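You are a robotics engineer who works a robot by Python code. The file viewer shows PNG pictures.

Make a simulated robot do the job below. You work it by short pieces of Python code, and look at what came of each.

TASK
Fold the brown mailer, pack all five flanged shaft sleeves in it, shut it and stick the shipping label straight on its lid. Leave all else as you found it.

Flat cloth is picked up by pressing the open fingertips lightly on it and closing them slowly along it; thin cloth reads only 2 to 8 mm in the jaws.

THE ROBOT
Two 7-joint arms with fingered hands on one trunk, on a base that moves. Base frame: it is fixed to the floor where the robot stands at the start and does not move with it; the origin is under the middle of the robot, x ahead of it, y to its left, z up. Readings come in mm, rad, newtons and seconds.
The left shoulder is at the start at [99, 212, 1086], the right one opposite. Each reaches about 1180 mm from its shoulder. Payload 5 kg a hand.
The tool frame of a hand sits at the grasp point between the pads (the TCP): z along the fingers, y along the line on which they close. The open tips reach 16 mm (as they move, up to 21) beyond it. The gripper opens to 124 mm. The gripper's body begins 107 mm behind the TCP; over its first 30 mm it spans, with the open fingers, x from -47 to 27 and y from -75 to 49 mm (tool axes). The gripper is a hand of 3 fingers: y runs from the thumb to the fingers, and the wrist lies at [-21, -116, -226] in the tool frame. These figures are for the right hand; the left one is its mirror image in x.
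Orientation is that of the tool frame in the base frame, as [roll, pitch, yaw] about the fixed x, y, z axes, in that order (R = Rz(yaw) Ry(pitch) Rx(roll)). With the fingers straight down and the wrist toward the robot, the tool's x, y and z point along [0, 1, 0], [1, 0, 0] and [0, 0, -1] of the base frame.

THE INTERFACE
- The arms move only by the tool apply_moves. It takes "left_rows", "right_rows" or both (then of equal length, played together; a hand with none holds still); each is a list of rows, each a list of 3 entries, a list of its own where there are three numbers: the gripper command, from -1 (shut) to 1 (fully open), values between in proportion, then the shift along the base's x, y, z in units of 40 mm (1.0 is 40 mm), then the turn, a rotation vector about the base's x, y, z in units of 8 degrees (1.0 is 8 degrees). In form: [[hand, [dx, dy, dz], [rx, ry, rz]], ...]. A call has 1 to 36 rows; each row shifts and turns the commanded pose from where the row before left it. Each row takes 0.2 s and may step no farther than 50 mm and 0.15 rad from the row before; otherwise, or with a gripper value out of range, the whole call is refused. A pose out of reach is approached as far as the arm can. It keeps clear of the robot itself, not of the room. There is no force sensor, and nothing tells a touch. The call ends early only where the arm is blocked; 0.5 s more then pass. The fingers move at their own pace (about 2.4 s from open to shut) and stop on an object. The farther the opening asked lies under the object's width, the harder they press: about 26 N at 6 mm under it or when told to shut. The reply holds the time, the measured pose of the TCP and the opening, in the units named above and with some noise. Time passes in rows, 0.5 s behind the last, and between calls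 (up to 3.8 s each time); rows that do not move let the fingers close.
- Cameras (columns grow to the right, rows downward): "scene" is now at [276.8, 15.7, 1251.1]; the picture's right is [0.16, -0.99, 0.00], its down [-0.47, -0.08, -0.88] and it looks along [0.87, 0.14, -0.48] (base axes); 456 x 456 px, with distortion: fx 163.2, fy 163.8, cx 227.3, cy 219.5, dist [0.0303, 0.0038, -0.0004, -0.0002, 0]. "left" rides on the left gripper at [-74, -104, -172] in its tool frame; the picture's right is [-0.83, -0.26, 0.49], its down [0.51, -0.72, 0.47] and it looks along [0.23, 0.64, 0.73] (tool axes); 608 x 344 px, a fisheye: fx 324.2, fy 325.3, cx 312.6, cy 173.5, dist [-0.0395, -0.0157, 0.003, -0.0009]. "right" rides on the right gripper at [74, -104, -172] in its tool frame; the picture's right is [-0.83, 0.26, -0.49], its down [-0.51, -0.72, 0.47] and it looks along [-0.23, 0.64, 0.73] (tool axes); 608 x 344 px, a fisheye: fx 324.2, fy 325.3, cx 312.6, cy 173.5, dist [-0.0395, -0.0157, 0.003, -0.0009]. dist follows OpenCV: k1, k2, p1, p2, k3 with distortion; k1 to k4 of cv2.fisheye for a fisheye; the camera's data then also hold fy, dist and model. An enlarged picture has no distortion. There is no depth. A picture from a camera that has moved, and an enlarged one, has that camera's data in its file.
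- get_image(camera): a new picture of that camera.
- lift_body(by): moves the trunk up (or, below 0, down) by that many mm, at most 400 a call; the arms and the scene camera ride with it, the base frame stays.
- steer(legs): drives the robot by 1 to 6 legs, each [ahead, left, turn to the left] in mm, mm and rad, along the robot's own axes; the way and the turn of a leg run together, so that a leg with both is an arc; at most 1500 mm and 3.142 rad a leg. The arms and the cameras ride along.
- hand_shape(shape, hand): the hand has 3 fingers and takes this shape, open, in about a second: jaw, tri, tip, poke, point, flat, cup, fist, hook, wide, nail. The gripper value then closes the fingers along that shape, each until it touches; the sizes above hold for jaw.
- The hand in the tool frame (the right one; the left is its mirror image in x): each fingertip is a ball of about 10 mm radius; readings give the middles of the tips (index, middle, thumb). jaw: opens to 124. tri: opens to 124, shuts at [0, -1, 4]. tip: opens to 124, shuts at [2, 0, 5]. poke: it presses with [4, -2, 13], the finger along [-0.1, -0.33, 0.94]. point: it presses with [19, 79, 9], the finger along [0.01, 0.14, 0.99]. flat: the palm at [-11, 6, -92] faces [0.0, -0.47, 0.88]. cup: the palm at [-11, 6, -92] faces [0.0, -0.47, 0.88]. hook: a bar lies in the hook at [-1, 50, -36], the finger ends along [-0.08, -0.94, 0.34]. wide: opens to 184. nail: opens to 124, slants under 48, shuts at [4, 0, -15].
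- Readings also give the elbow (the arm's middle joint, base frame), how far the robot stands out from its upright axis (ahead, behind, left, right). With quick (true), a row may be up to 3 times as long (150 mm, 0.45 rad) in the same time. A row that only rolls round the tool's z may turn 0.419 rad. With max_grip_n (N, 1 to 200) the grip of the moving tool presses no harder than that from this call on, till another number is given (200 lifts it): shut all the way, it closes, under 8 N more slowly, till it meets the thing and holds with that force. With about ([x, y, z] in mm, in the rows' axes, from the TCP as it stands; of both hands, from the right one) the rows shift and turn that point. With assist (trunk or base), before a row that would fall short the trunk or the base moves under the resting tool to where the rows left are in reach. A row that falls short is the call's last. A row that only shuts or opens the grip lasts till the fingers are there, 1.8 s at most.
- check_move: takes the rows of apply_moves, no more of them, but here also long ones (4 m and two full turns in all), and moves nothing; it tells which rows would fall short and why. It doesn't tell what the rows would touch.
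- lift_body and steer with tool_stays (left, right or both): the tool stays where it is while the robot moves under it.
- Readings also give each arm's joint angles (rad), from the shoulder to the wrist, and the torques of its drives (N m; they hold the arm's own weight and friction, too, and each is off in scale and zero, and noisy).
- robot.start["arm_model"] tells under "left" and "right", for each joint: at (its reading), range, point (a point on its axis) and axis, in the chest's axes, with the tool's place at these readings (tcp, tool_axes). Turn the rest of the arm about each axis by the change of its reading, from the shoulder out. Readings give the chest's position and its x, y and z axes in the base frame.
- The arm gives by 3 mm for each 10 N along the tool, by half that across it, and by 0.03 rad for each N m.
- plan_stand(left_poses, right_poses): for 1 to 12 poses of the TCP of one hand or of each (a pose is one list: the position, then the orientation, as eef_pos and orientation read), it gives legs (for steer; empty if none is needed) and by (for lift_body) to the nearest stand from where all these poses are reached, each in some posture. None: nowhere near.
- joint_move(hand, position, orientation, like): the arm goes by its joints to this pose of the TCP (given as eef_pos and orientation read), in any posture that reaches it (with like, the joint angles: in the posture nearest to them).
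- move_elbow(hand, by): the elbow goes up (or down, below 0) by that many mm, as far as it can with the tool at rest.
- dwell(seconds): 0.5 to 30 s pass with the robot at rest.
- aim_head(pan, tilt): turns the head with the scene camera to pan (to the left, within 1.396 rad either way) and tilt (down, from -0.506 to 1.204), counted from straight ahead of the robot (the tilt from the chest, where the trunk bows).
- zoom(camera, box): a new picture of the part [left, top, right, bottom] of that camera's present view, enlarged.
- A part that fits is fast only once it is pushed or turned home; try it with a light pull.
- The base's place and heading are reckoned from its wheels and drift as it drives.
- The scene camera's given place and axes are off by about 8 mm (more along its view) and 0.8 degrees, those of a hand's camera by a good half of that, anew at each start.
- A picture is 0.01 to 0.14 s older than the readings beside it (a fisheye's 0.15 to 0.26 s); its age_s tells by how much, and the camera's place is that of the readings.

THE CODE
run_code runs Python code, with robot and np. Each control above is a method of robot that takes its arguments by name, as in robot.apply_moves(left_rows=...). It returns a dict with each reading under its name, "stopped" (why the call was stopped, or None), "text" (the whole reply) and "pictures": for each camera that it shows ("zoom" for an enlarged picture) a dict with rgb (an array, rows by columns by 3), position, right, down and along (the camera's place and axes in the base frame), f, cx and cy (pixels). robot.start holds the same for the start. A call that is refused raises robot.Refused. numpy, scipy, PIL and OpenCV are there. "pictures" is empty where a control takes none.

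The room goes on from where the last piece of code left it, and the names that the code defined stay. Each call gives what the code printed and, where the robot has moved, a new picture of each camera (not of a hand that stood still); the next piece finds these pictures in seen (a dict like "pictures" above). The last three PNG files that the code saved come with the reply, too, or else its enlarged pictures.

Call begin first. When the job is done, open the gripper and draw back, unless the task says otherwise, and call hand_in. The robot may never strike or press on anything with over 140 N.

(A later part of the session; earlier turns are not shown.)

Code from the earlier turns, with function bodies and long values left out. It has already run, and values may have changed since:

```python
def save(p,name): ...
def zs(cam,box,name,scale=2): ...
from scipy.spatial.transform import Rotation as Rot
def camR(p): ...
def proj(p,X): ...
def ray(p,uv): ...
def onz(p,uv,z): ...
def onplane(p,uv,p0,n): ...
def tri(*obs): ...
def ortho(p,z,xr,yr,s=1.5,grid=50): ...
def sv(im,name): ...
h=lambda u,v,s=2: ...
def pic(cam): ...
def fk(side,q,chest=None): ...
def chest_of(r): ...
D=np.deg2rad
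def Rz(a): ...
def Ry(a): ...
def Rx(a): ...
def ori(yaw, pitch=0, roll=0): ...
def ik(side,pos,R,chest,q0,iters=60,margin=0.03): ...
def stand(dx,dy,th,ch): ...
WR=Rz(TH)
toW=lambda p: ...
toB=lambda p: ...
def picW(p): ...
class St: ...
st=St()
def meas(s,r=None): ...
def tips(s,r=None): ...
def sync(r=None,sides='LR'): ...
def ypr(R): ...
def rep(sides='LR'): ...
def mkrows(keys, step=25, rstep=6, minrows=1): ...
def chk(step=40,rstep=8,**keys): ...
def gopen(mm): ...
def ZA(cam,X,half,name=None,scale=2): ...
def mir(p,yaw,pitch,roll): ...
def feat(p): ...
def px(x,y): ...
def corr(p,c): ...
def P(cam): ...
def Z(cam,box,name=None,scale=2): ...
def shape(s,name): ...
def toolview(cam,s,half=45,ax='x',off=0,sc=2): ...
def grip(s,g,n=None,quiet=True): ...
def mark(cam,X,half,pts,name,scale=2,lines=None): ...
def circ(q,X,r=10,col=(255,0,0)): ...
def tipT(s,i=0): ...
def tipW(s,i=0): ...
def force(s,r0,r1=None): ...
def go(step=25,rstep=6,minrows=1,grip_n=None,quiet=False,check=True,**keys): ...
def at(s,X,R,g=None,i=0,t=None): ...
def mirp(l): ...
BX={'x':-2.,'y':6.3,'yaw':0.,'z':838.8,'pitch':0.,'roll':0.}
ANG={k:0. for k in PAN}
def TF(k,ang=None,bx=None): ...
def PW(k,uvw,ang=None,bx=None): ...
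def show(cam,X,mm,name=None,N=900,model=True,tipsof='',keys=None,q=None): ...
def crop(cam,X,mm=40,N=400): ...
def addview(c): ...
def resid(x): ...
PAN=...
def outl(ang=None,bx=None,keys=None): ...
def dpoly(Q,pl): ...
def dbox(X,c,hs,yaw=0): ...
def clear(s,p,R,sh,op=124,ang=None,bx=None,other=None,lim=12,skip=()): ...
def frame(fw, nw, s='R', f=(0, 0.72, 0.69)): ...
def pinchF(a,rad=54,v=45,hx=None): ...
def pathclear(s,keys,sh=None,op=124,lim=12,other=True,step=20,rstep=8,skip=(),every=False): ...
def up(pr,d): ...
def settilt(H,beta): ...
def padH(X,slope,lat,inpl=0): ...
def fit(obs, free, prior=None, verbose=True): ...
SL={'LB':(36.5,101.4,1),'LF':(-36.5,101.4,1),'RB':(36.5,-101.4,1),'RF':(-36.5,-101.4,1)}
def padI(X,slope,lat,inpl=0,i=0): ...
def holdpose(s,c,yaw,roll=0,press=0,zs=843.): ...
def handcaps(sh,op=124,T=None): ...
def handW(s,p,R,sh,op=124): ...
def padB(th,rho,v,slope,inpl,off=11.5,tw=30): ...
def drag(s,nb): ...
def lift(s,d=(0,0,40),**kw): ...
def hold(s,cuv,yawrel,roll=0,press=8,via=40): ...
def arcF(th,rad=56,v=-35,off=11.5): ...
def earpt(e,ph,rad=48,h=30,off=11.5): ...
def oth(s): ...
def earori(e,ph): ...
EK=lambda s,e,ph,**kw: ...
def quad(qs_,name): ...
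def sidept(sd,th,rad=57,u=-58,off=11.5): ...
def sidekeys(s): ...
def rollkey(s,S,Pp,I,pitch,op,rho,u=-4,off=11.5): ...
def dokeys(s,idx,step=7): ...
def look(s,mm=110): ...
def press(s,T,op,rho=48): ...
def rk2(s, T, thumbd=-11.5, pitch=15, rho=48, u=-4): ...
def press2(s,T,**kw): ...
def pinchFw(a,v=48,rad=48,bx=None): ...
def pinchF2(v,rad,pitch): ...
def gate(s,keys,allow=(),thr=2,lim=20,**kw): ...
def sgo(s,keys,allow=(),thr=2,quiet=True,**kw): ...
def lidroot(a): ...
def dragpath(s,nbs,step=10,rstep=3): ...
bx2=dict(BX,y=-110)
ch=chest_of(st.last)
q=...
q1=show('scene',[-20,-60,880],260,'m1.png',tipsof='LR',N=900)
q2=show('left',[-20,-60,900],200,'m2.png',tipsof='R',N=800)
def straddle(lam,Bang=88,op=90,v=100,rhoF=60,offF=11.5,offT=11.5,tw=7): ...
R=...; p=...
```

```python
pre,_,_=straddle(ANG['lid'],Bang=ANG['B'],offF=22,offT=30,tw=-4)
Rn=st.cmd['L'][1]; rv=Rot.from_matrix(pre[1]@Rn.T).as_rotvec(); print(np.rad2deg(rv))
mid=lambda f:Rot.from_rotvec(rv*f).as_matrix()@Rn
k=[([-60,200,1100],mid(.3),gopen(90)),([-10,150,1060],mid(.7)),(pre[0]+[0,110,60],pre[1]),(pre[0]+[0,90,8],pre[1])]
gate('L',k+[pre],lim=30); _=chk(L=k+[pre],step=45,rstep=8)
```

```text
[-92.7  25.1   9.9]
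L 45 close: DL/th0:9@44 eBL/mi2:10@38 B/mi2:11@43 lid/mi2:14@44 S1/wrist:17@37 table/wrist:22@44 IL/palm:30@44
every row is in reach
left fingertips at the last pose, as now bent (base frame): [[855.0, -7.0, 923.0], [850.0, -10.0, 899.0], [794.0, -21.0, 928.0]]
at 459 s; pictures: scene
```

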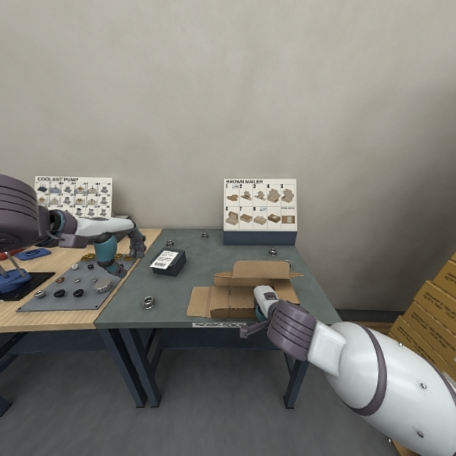

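```python
sgo('L',k[:3],quiet=False)
sgo('L',[(pre[0]+[0,80,14],pre[1])],step=12,quiet=False)
q1=show('scene',[0,60,900],300,'m1.png',tipsof='L',N=900); q2=show('right',[0,30,920],170,'m2.png',tipsof='L',N=800)
```

```text
L 29 close: 
L jaw p [ 23.4 104.3 980.7] ypr [ 107.5 -107.7  -76.7] err [-1.8  0.4 -3.8] rerr [-0.3  0.2 -1. ] open 90.6 elb [-451.   592.4 1007.1]
   q [1.13, 0.95, -0.94, 1.82, 2.5, -0.23, 0.34] tau [32.68, 15.29, 15.37, 9.56, 0.11, 0.61, 0.07]
L 6 close: DL/th2:15@5 eBL/mi2:16@5
L jaw p [ 22.1  75.6 934.9] ypr [ 107.5 -107.7  -76.7] err [-3.1  1.7 -3.6] rerr [-0.3  0.2 -1. ] open 90.6 elb [-448.3  562.7  969.8]
   q [1.06, 0.86, -0.91, 1.77, 2.46, -0.23, 0.28] tau [33.16, 14.59, 13.96, 10.23, 0.14, 0.54, 0.09]
at 465 s; pictures: scene, left, m1.png, m2.png
```

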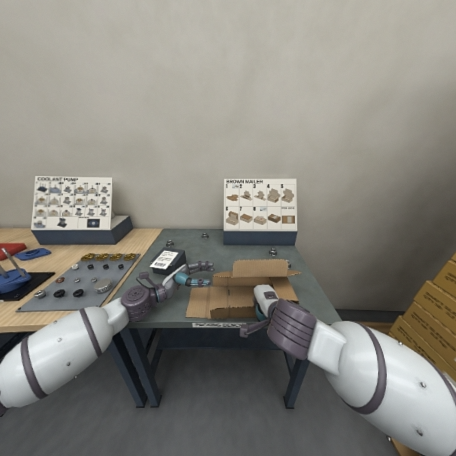

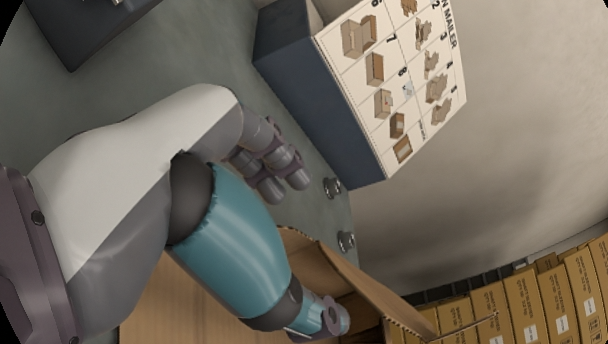

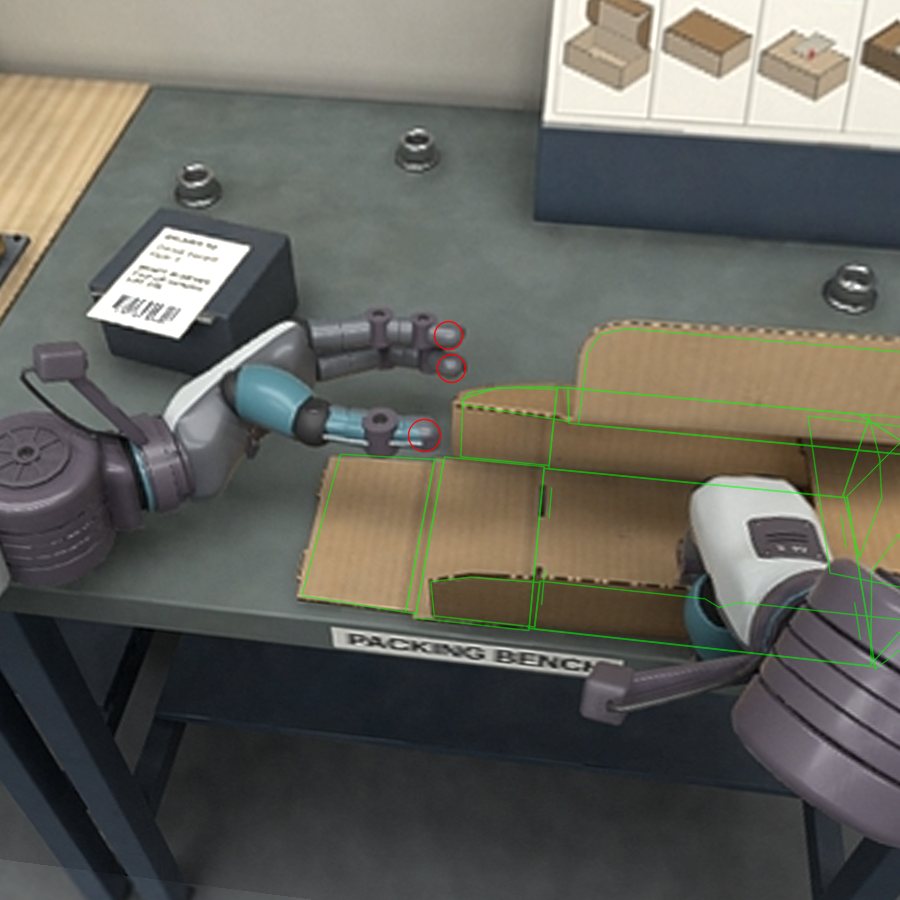

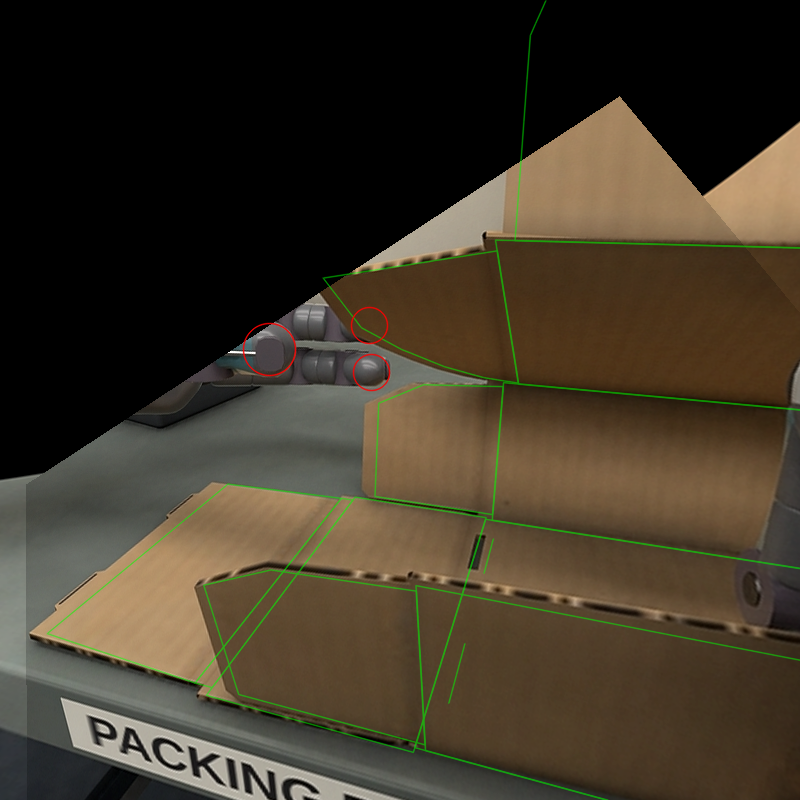

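```python
def resync(s,n=3):
    Ps=[];Rs=[]
    for i in range(n):
        st.last=robot.dwell(seconds=.5); p,R=meas(s); Ps.append(p);Rs.append(R)
    st.cmd[s]=(np.mean(Ps,0),Rot.from_matrix(np.array(Rs)).mean().as_matrix())
resync('L',2); BX['y']+=2
pre,_,_=straddle(ANG['lid'],Bang=ANG['B'],offF=22,offT=30,tw=-4)
sgo('L',[(pre[0]+[0,45,3],pre[1]),pre],step=8,quiet=False)
rb=st.last
K=[straddle(ANG['lid']-4,Bang=85,offT=16,tw=-5)[0]]+[straddle(l,Bang=89,tw=-6)[0] for l in (48,35,20)]
go(L=K,step=6,rstep=3); print(force('L',rb),st.last['left_fingertips'])
ANG.update(B=88,lid=20)
q1=show('scene',[0,-60,920],230,'m1.png',tipsof='L',N=900); q2=show('left',PW('B',(142,100)),120,'m2.png',tipsof='L',N=700)
```

```text
L 9 close: eBL/mi2:8@1 DL/th0:9@8 B/mi2:10@7 lid/mi2:14@8 S1/wrist:17@2
L jaw p [ 26.3  -4.  923.5] ypr [ 108.7 -108.1  -76.7] err [ 1.1  0.  -1. ] rerr [-0.4  0.2 -0.2] open 90.6 elb [-407.9  529.5  966. ]
   q [1.16, 0.77, -1.08, 1.77, 2.38, -0.07, 0.35] tau [35.85, 10.53, 14.42, 11.38, -0.1, 0.72, -0.01]
L jaw p [ 38.9  -4.5 955. ] ypr [ 97.2 -93.7 -36.9] err [ 2.5 -0.6  0.4] rerr [-0.1 -0.5 -0.2] open 89.2 elb [-294.7  543.8 1215.7]
   q [2.05, 0.81, -2.04, 1.83, 2.79, -0.02, 1.06] tau [41.45, -0.97, 16.15, 4.88, -0.09, 0.19, 0.13]
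[  8.1 -14.5  -3.5] [[-9.8, 53.7, 4.7], [15.3, 54.4, 5.2], [0.6, -56.1, 2.7]]
at 472 s; pictures: scene, left, m1.png, m2.png
```

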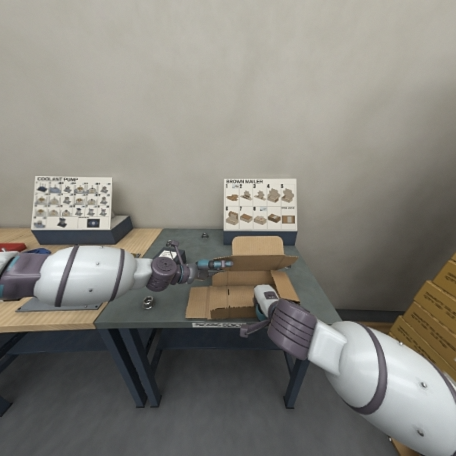

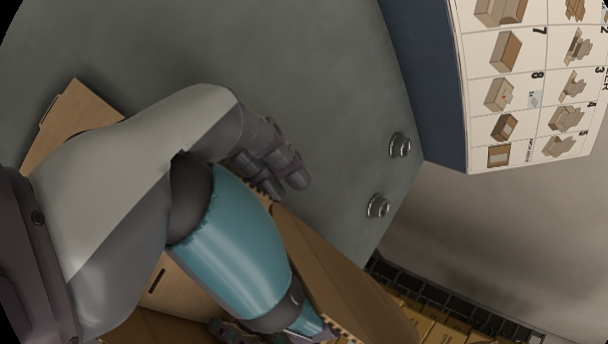

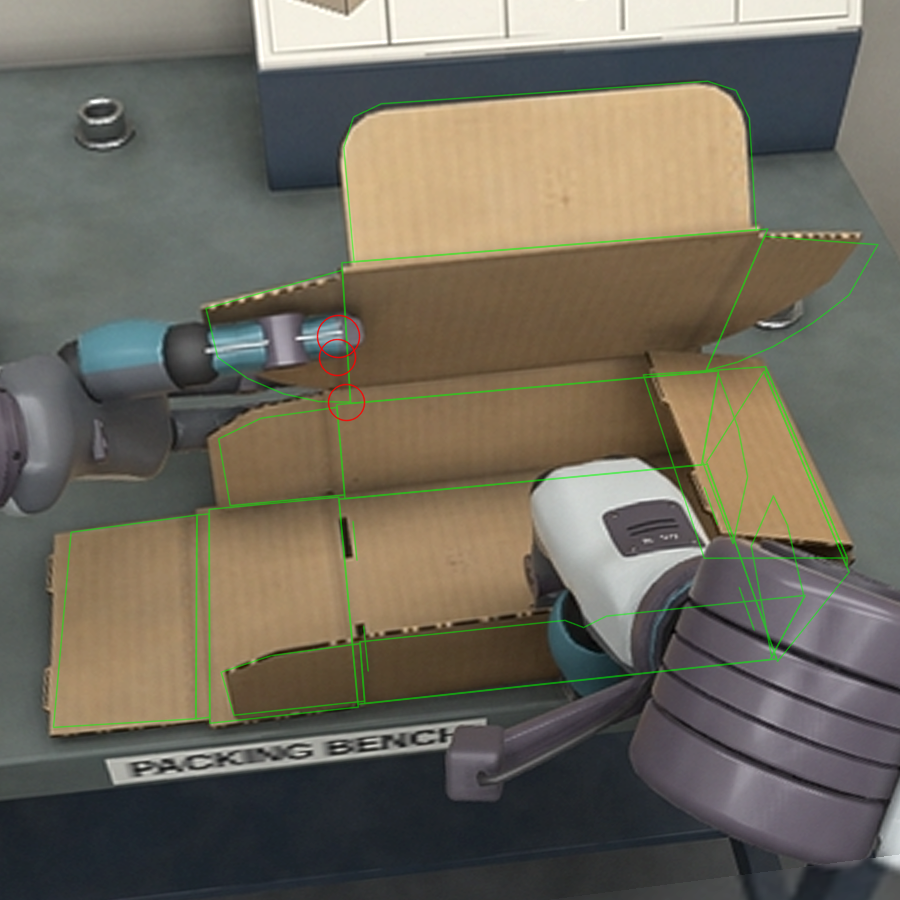

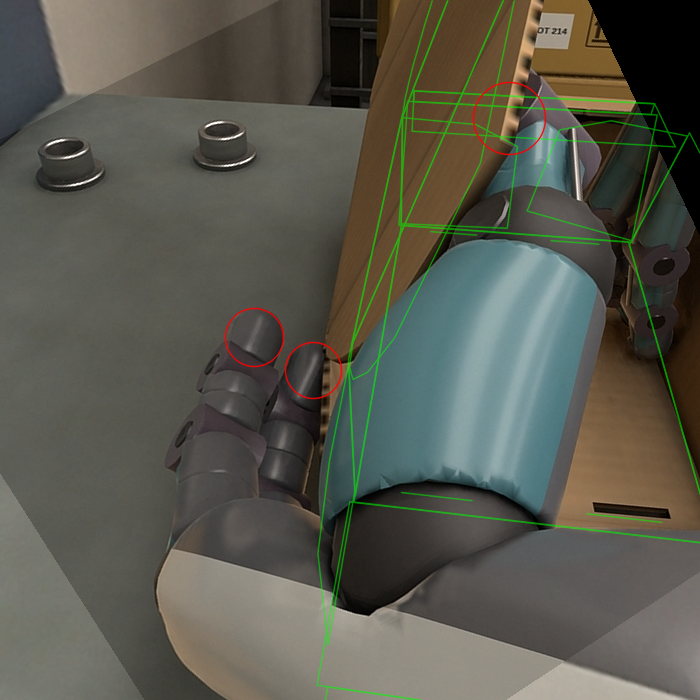

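```python
K=[straddle(l,Bang=90,tw=-5)[0] for l in (5,-10,-25,-36)]
gate('L',K,allow=tuple(PAN),lim=25)
go(L=K,step=6,rstep=3); print(st.last['left_fingertips'])
ANG.update(B=84,lid=-32)
q1=show('scene',[20,-60,920],230,tipsof='L',N=650)
K=[straddle(l,Bang=90,tw=-5)[0] for l in (-20,-5,10)]
go(L=K,step=6,rstep=3,quiet=True)
ANG.update(B=86,lid=0)
q2=show('scene',[20,-60,920],230,tipsof='L',N=650); sv(np.hstack([q1['ov'],q2['ov']]),'m1.png'); q3=show('left',PW('B',(142,100)),140,'m2.png',tipsof='L',N=700)
```

```text
L 14 close: DL/th0:-14@1 eBL/mi0:-13@11 lid/th2:-7@1 B/mi2:-3@12
L jaw p [ 86.2  -3.3 952.3] ypr [ 95.1 -88.2  12.2] err [3.4 0.8 0.8] rerr [ 0.  -0.6  0.2] open 89.5 elb [-249.   485.6 1222.2]
   q [2.06, 0.66, -1.92, 1.46, 2.59, -0.81, 1.99] tau [47.15, -2.55, 16.72, 2.48, 1.45, -0.19, 0.13]
[[-9.0, 53.4, 5.2], [14.1, 53.9, 5.4], [-0.3, -53.7, 4.4]]
at 480 s; pictures: scene, left, m1.png, m2.png
```

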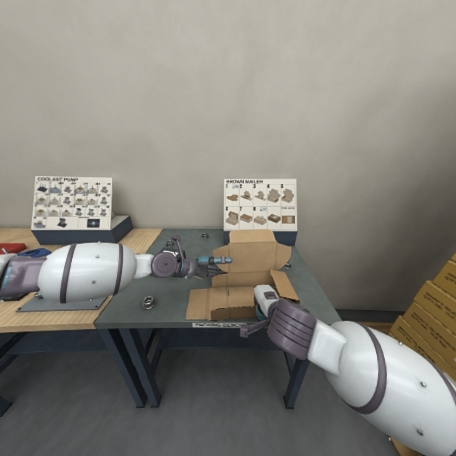

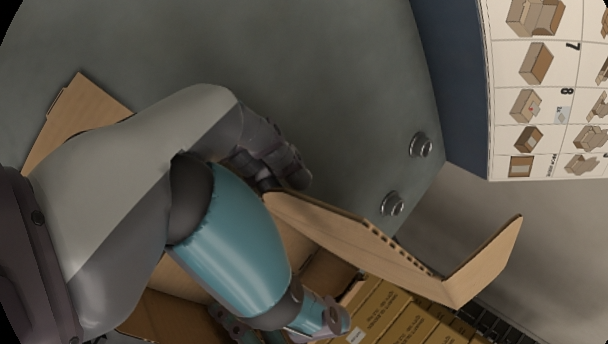

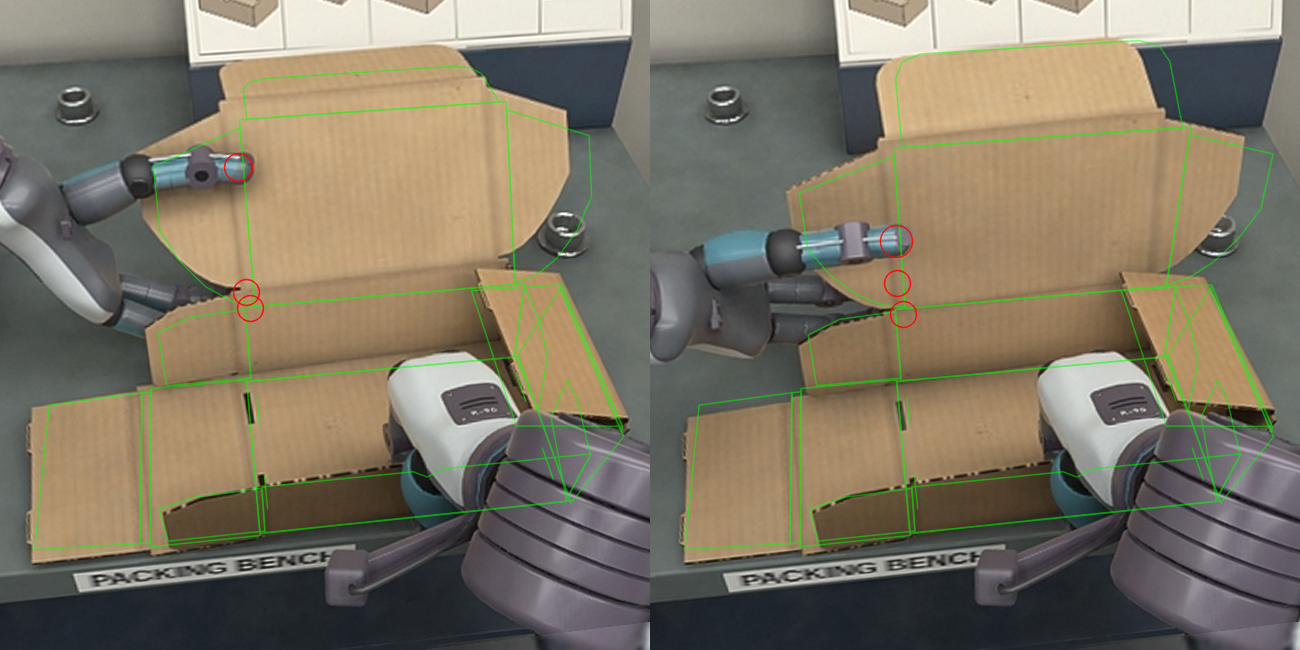

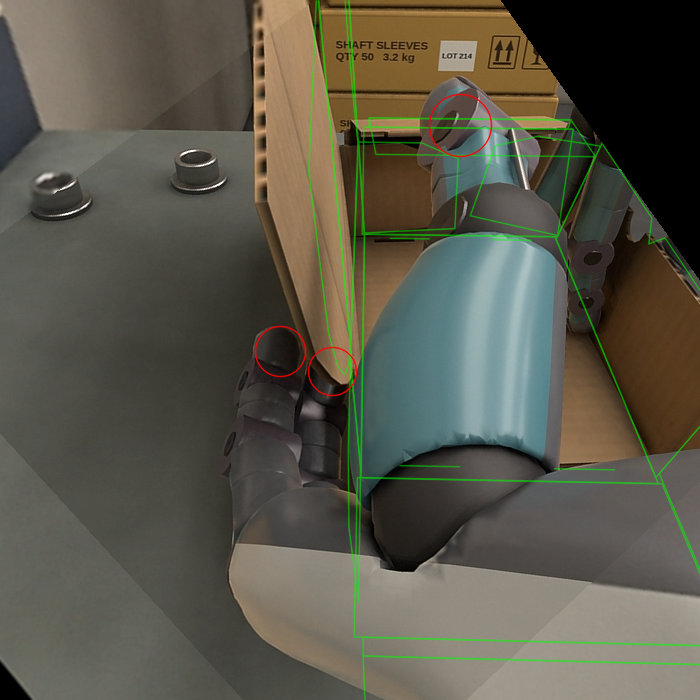

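```python
BX.update(yaw=2.5,y=BX['y']+3); ANG.update(B=84,lid=-10)
p,R=st.cmd['L']; ks=[(p+[4,0,0],R),(p+[2,95,8],R)]
gate('L',ks,allow=('B','eBL','DL','lid'),lim=25); go(L=ks,step=8,quiet=True)
sgo('L',[(p+[-40,150,110],R)])
Rv=ori(-35,10); Rn=st.cmd['L'][1]; rv=Rot.from_matrix(Rv@Rn.T).as_rotvec()
sgo('L',[([-30,170,1080],Rot.from_rotvec(rv*.5).as_matrix()@Rn),([-70,140,1040],Rv)],quiet=False)
q1=show('scene',[-10,-80,900],240,'m1.png',tipsof='R',N=900); q2=show('left',[-10,-110,900],190,'m2.png',tipsof='R',N=900)
```

```text
L 11 close: eBL/mi0:-2@0 B/mi2:2@0 DL/mi2:7@1 lid/mi2:7@0
L 13 close: 
L 34 close: 
L jaw p [ -70.   140.  1041.1] ypr [-35.2   9.7  -0.1] err [-0.   0.   1.1] rerr [ 0.1  0.3 -0.2] open 93.1 elb [-401.3  630.6 1273.5]
   q [2.22, 1.1, -1.75, 2.24, 1.1, -0.82, 0.73] tau [32.1, -3.19, 15.05, 0.89, -0.53, 1.62, 0.33]
at 490 s; pictures: scene, left, m1.png, m2.png
```

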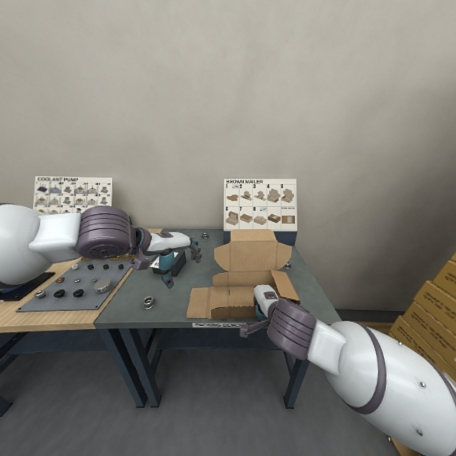

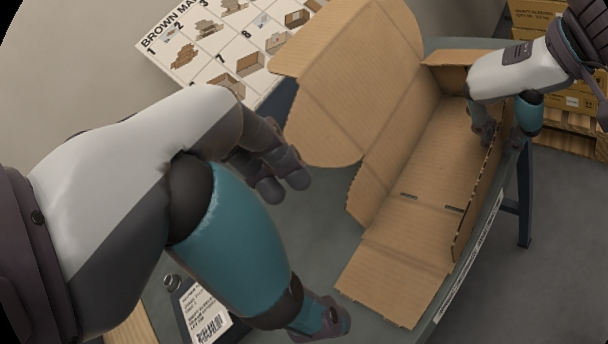

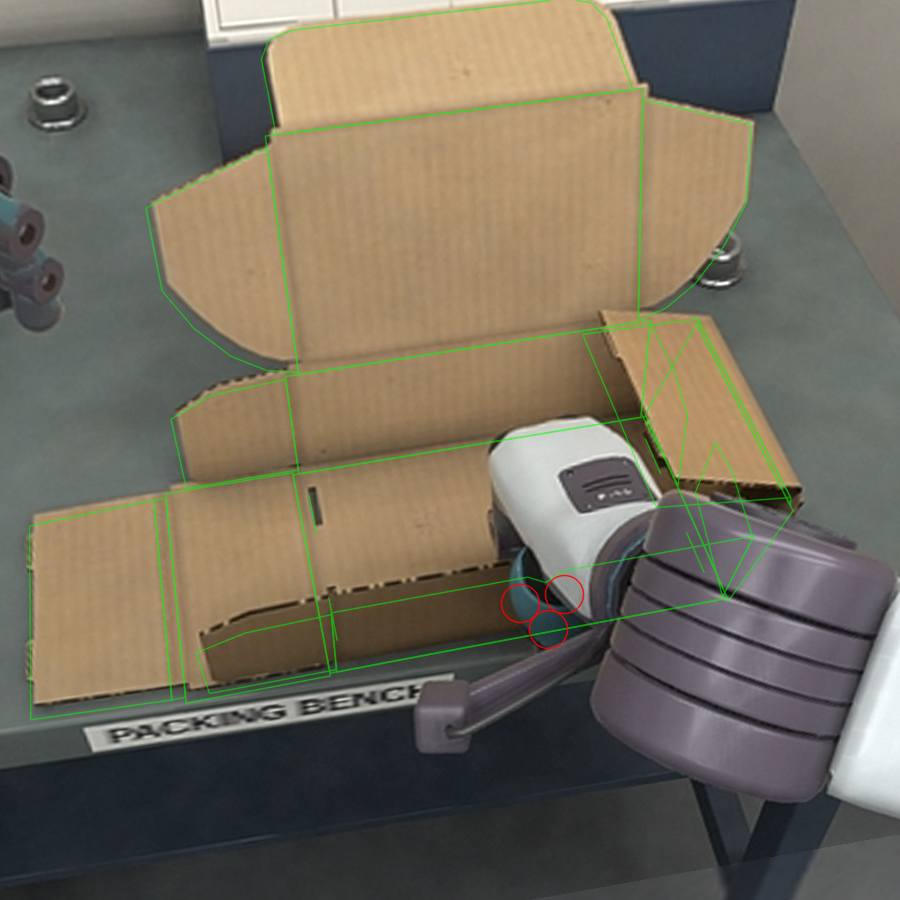

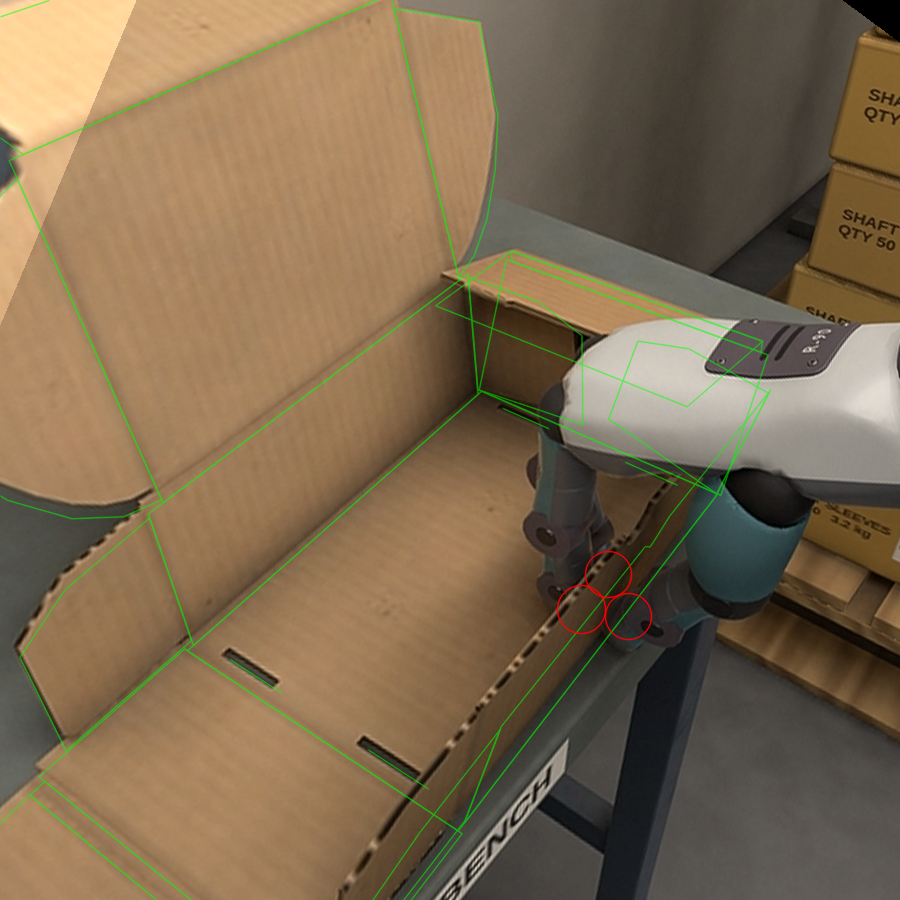

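```python
fit([(q2,'base',SL['LF'],(390,759)),(q2,'base',SL['LB'],(251,667)),(q1,'base',SL['LB'],(316,506)),(q1,'IL',(-63.4,258.5),(34,703)),(q1,'IL',(63.4,258.5),(34,515)),(q1,'DL',(247.7,160.7),(153,202)),(q1,'lid',(276,97.3),(274,129)),(q1,'lid',(276,-97.3),(646,84)),(q2,'eBL',(124.8,169.6),(17,645)),(q1,'eBL',(124.8,169.6),(176,411)),(q1,'B',(142,104.7),(289,366)),(q1,'eFL',(-124.8,169.6),(201,634)),(q1,'DR',(247.7,-160.7),(753,120)),(q2,'DR',(247.7,-160.7),(481,21)),
(q1,'IR',(63.4,-258.5),(600,312)),(q2,'IR',(63.4,-258.5),(441,274)),(q1,'IR',(-63.4,-258.5),(677,481)),(q1,'IR',(67.3,-188.7),(710,317)),(q2,'IR',(67.3,-188.7),(516,251)),(q1,'IR',(-67.3,-188.7),(801,488))],['x','y','yaw','B','lid','F','DR','SR','PR','IR'])
shape('L','point')
def nudgeB(th,v=82,rho=56): return at('L',PW('B',(69.1+rho,v,-11.5),dict(ANG,B=th)),ori(-118+BX['yaw'],25))
k0=nudgeB(62); k=[([-20,190,1060],ori(-70,15)),up(k0,[30,110,120]),up(k0,[25,90,20]),k0]
gate('L',k,lim=30); print(clear('L',*nudgeB(94)[:2],'point',ang=dict(ANG,B=94),lim=25)); _=chk(L=k+[nudgeB(94)],step=45,rstep=8)
```

```text
{'x': -20.3, 'y': -108.7, 'yaw': 2.1, 'B': 84.7, 'lid': -10.4, 'F': 82.8, 'DR': -4.2, 'SR': 65.8, 'PR': 52.2, 'IR': 45.9} res [1.2 1.4 0.6 1.9 0.4 1.  1.7 0.7 0.6 0.4 1.7 1.3 1.5 2.  0.8 0.7 1.2 0.5 2.5 2.5]
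L 51 close: B/ix2:21@50 DL/ix2:23@24 eBL/ix2:26@48 disp/th0:27@40 label/cam:29@47 lid/ix2:30@50
B/ix2:0 lid/ix2:9 DL/ix1:12 eBL/ix1:12
left hand would fall short: row 12, 14 (row 12: the arm is stretched; short by 34.0 mm and 0.0 rad; another posture of the arm reaches the last pose; with assist the robot looks for a place from which the rows are in reach)
left fingertips at the last pose, as now bent (base frame): [[857.0, -22.0, 899.0], [911.0, 75.0, 918.0], [861.0, 26.0, 914.0]]
at 491 s; pictures: scene, left
```

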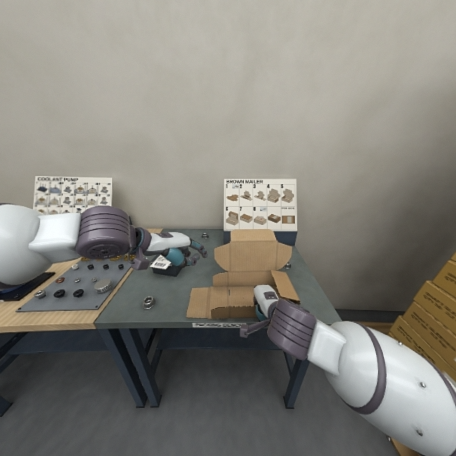

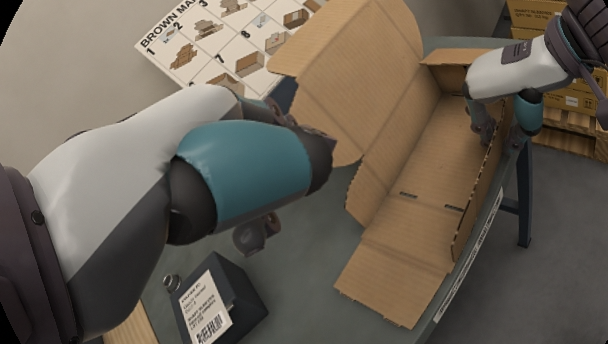

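```python
def nudgeB(th,v=84,rho=54): return at('L',PW('B',(69.1+rho,v,-11.5),dict(ANG,B=th)),ori(-108+BX['yaw'],25))
k0=nudgeB(66); k=[([-30,200,1060],ori(-70,15)),up(k0,[5,125,110]),up(k0,[8,105,22]),k0]
gate('L',k,lim=30); print(clear('L',*nudgeB(94)[:2],'point',ang=dict(ANG,B=94),lim=25))
sgo('L',k)
rb=st.last; go(L=[nudgeB(80),nudgeB(90),nudgeB(97)],step=4); print(force('L',rb))
robot.dwell(seconds=8); ANG['B']=93
q1=show('scene',[20,-60,900],200,tipsof='L',N=650)
go(L=[nudgeB(85),nudgeB(70)],step=4,quiet=True); ANG['B']=90
q2=show('scene',[20,-60,900],200,tipsof='L',N=650); sv(np.hstack([q1['ov'],q2['ov']]),'m1.png'); q3=show('right',PW('B',(120,100)),120,'m2.png',tipsof='L',N=700)
```

```text
L 49 close: B/ix2:17@48 disp/th0:17@37 eBL/ix2:19@45 DL/ix2:26@46 lid/ix2:26@46 label/th0:27@37
B/ix2:-0 eBL/ix1:9 lid/ix1:10 DL/ix1:11
L 49 close: B/ix2:17@48 disp/th0:17@37 eBL/ix2:19@45
L point p [ 88.2  40.3 867.8] ypr [-105.8   24.8    0.1] err [0.9 0.7 3.9] rerr [ 0.1 -0.2  0.1] open 119.0 elb [-226.7  411.6 1099.3]
   q [1.73, 0.49, -1.43, 1.02, 2.44, -1.28, -1.6] tau [51.07, 1.54, 13.08, 5.49, 1.75, -0.12, 0.36]
[-1.1 -0.3 -0.2]
at 509 s; pictures: scene, left, m1.png, m2.png
```

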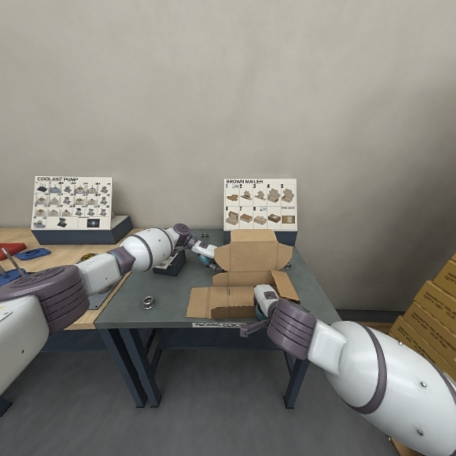

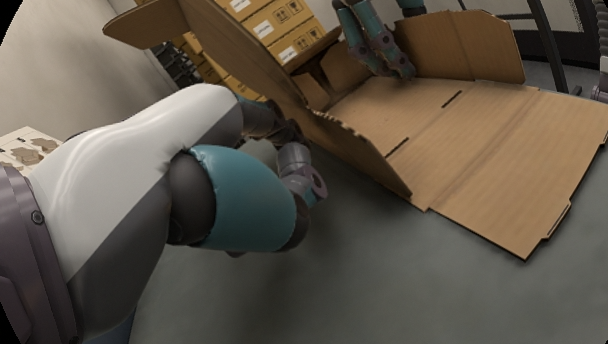

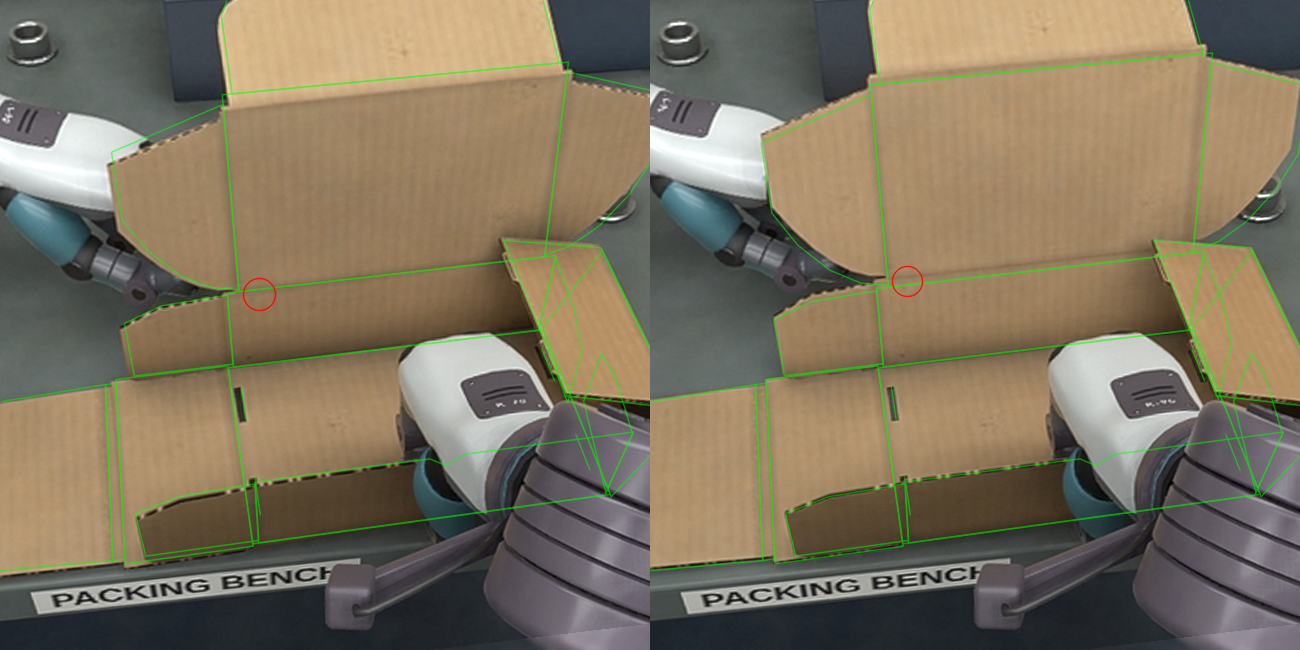

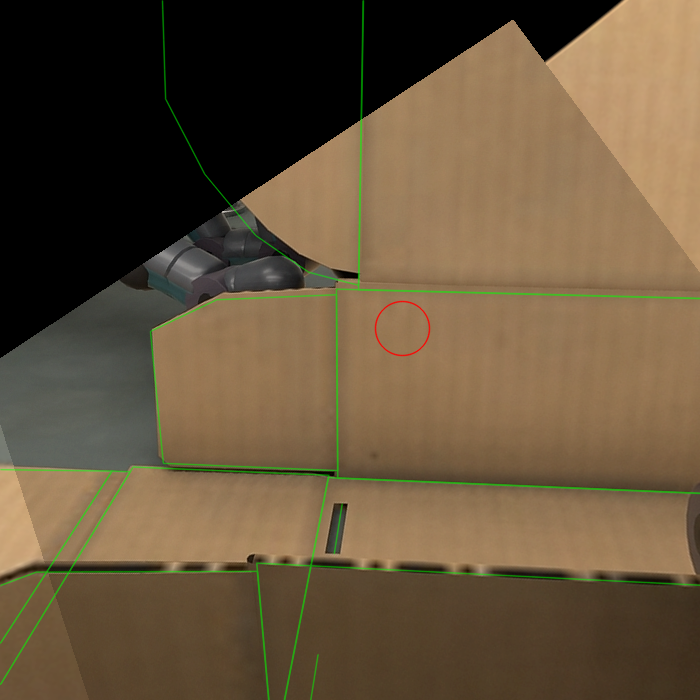

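```python
ANG['B']=87
sgo('L',[up(nudgeB(66),[8,105,22]),up(k0,[5,125,110]),([-30,200,1060],ori(-70,15)),([-90,170,1030],ori(-20,10))])
shape('L','jaw'); grip('L',gopen(40))
grip('R',gopen(30)); p,R=st.cmd['R']
sgo('R',[(p-R[:,2]*85,R),(p+[-30,-60,130],ori(20,15)),([-70,-330,1000],ori(70,20))],allow=('table','base'))
resync('R',2)
def pinchFw(a,v=48,rad=48,bx=None): return PW('F',(-69.1-rad,v,0),dict(ANG,F=a),bx),ori((bx or BX)['yaw'],90-a)
pk=pinchFw(ANG['F'],v=52,rad=44)
sgo('L',[up(pk,[-8,40,90]),up(pk,[-7,0,60]),pk]); grip('L',-1,n=25,quiet=False)
go(L=[pinchFw(88,52,44),pinchFw(92,52,44)],step=3,rstep=2,quiet=True); ANG['F']=92
dragpath('L',[dict(x=-22,y=-40,yaw=2)],step=10)
q1=show('scene',[-10,-60,900],220,'m1.png',tipsof='L',N=900); q2=show('left',PW('base',[0,-80,50]),130,'m2.png',tipsof='L',N=800); q3=show('right',PW('base',[0,-80,50]),150,'m3.png',tipsof='L',N=800)
```

```text
L 52 close: B/ix2:15@0 disp/th0:16@10 eBL/ix2:17@0
R 34 close: F/mi2:8@5 table/th2:14@0 base/ix2:17@0
L 33 close: F/ix2:17@28
0.0 [[-8.8, 4.5, 5.2], [16.1, 6.3, 3.0], [0.6, -12.4, 3.4]] None
L jaw p [-90.3  10.7 888. ] ypr [ 2.2 -2.1  0.2] err [1.1 1.1 2.3] rerr [0.2 0.1 0.2] open 0.0 elb [-236.9  461.2 1181.4]
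   q [1.96, 0.61, -1.73, 2.15, 0.76, -1.48, 1.67] tau [38.39, -0.08, 13.64, 3.12, -0.84, 0.15, 0.29]
at 534 s; pictures: scene, right, left, m1.png, m2.png, m3.png
```

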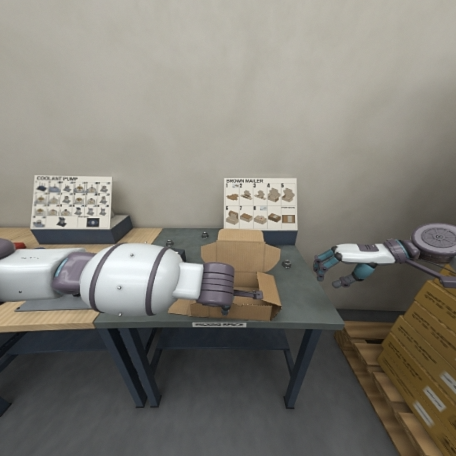

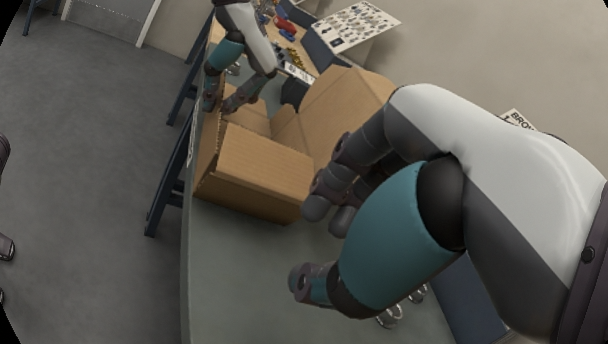

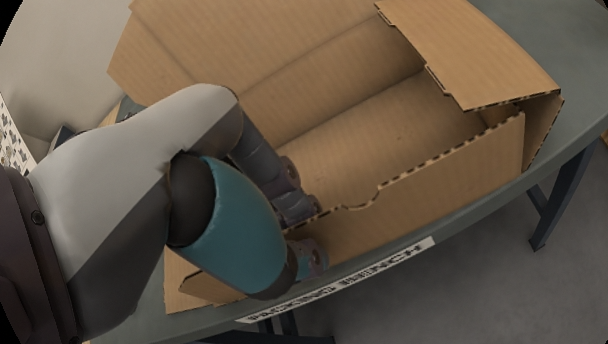

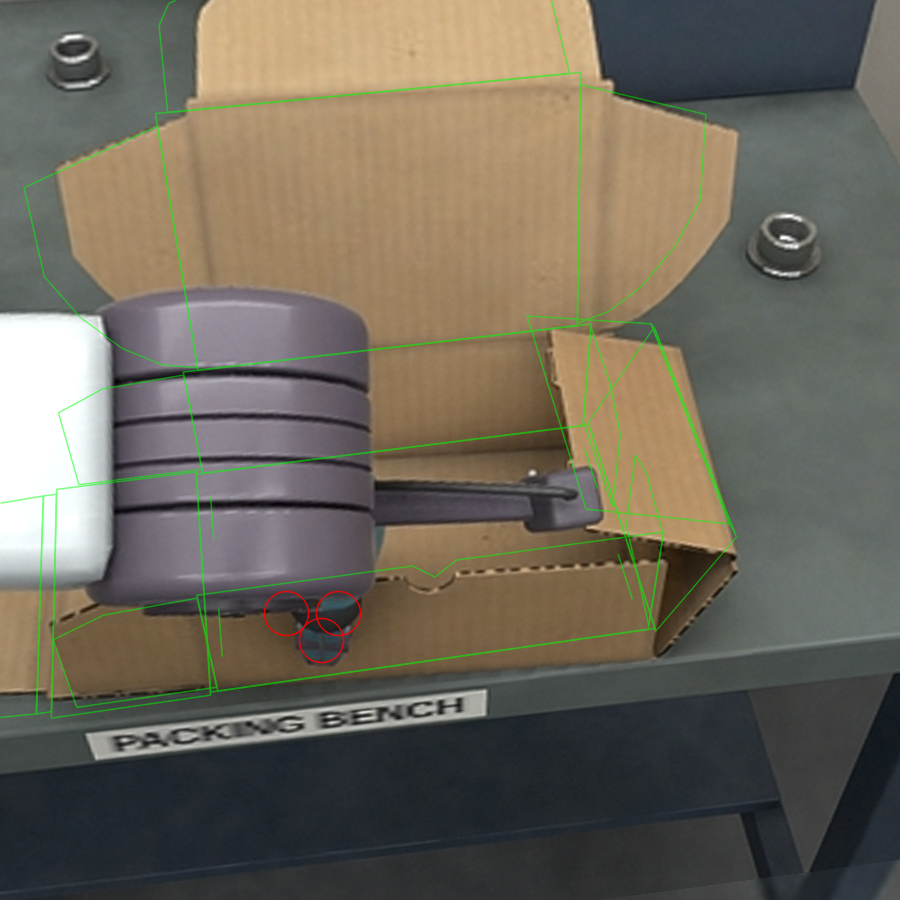

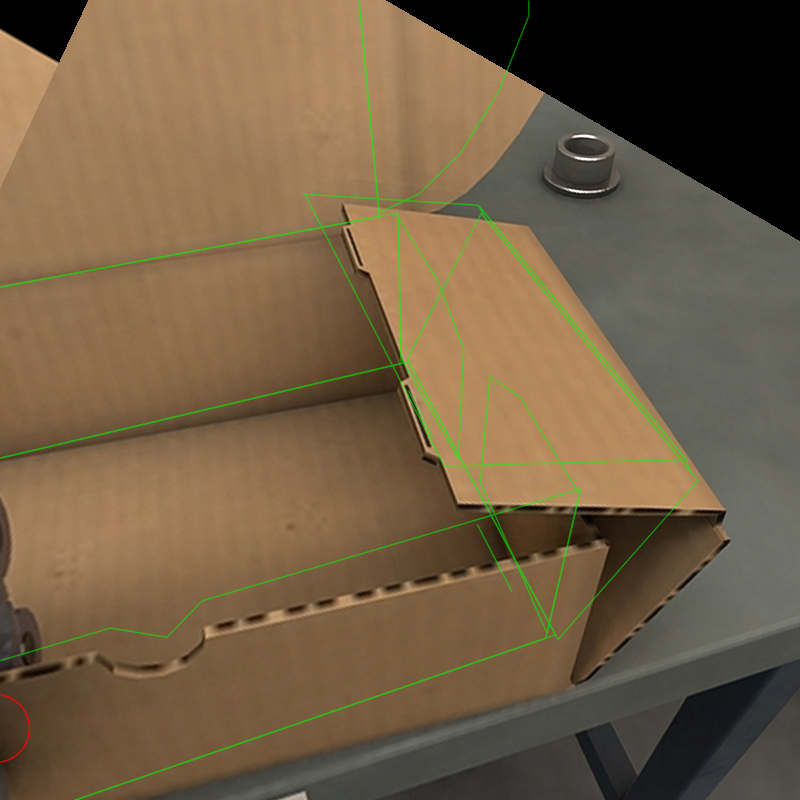

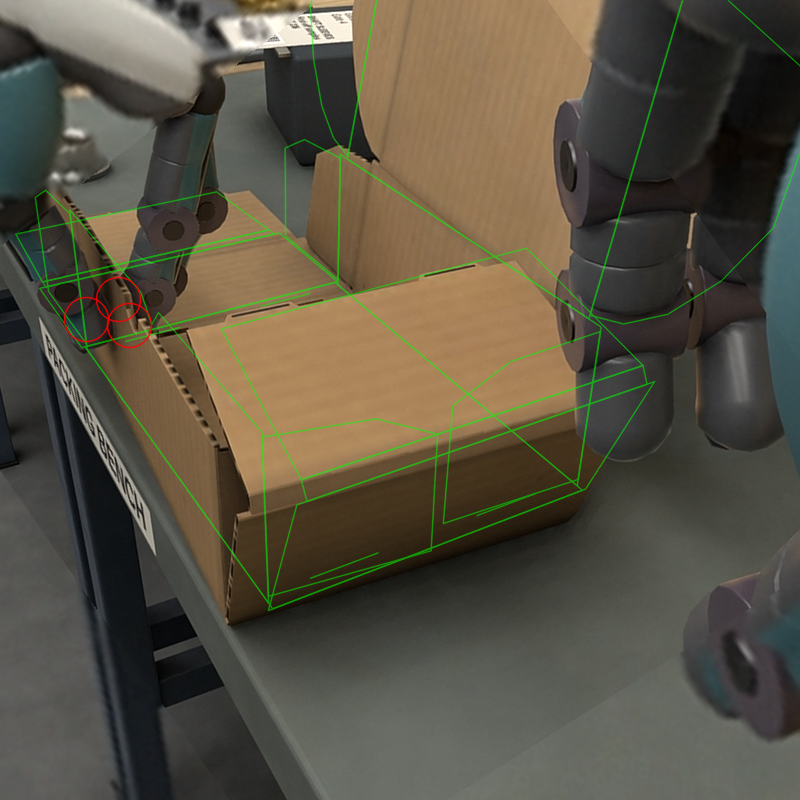

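```python
fit([(q1,'SR',(-70.8,-108.1),(656,656)),(q2,'SR',(-70.8,-108.1),(577,684)),(q3,'SR',(-70.8,-108.1),(228,623)),(q3,'SR',(70.8,-108.1),(570,521)),(q1,'F',(-142,-104.7),(667,562)),(q2,'F',(-142,-104.7),(606,544)),(q3,'F',(-142,-104.7),(216,447)),(q2,'F',(-142,-10),(205,634)),(q1,'eFL',(-124.8,169.6),(51,625)),(q1,'SL',(-70.8,181.9),(48,697)),
(q1,'DL',(247.7,160.7),(57,169)),(q1,'lid',(276,97.3),(187,101)),(q1,'lid',(276,-97.3),(612,81)),(q1,'DR',(247.7,-160.7),(738,131)),(q3,'eBL',(124.8,169.6),(317,154)),
(q1,'IR',(63.4,-258.5),(549,330)),(q2,'IR',(63.4,-258.5),(342,204)),(q2,'IR',(-63.4,-258.5),(457,505)),(q3,'IR',(-63.4,-258.5),(188,331)),(q1,'IR',(67.3,-188.7),(682,349)),(q2,'IR',(67.3,-188.7),(528,227)),(q2,'IR',(-67.3,-188.7),(724,513)),(q2,'SR',(-70.8,-181.9),(729,541)),(q3,'SR',(-70.8,-181.9),(238,515))],['x','y','z','yaw','pitch','roll','B','lid','F','DR','SR','PR','IR'])
show('left',0,0,'m2.png',q=q2); show('right',0,0,'m3.png',q=q3);
```

```text
{'x': -27.5, 'y': -44.8, 'z': 840.2, 'yaw': -3.3, 'pitch': 0.3, 'roll': -0.2, 'B': 83.1, 'lid': -7.9, 'F': 90.9, 'DR': -5.4, 'SR': 66.5, 'PR': 40.2, 'IR': 56.6} res [1.8 1.5 1.  1.3 0.4 0.5 1.2 1.2 0.3 1.3 1.  0.8 0.6 0.6 0.4 1.7 0.9 0.4 1.  2.  1.8 0.9 0.9 0.8]
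at 534 s; pictures: m2.png, m3.png
```

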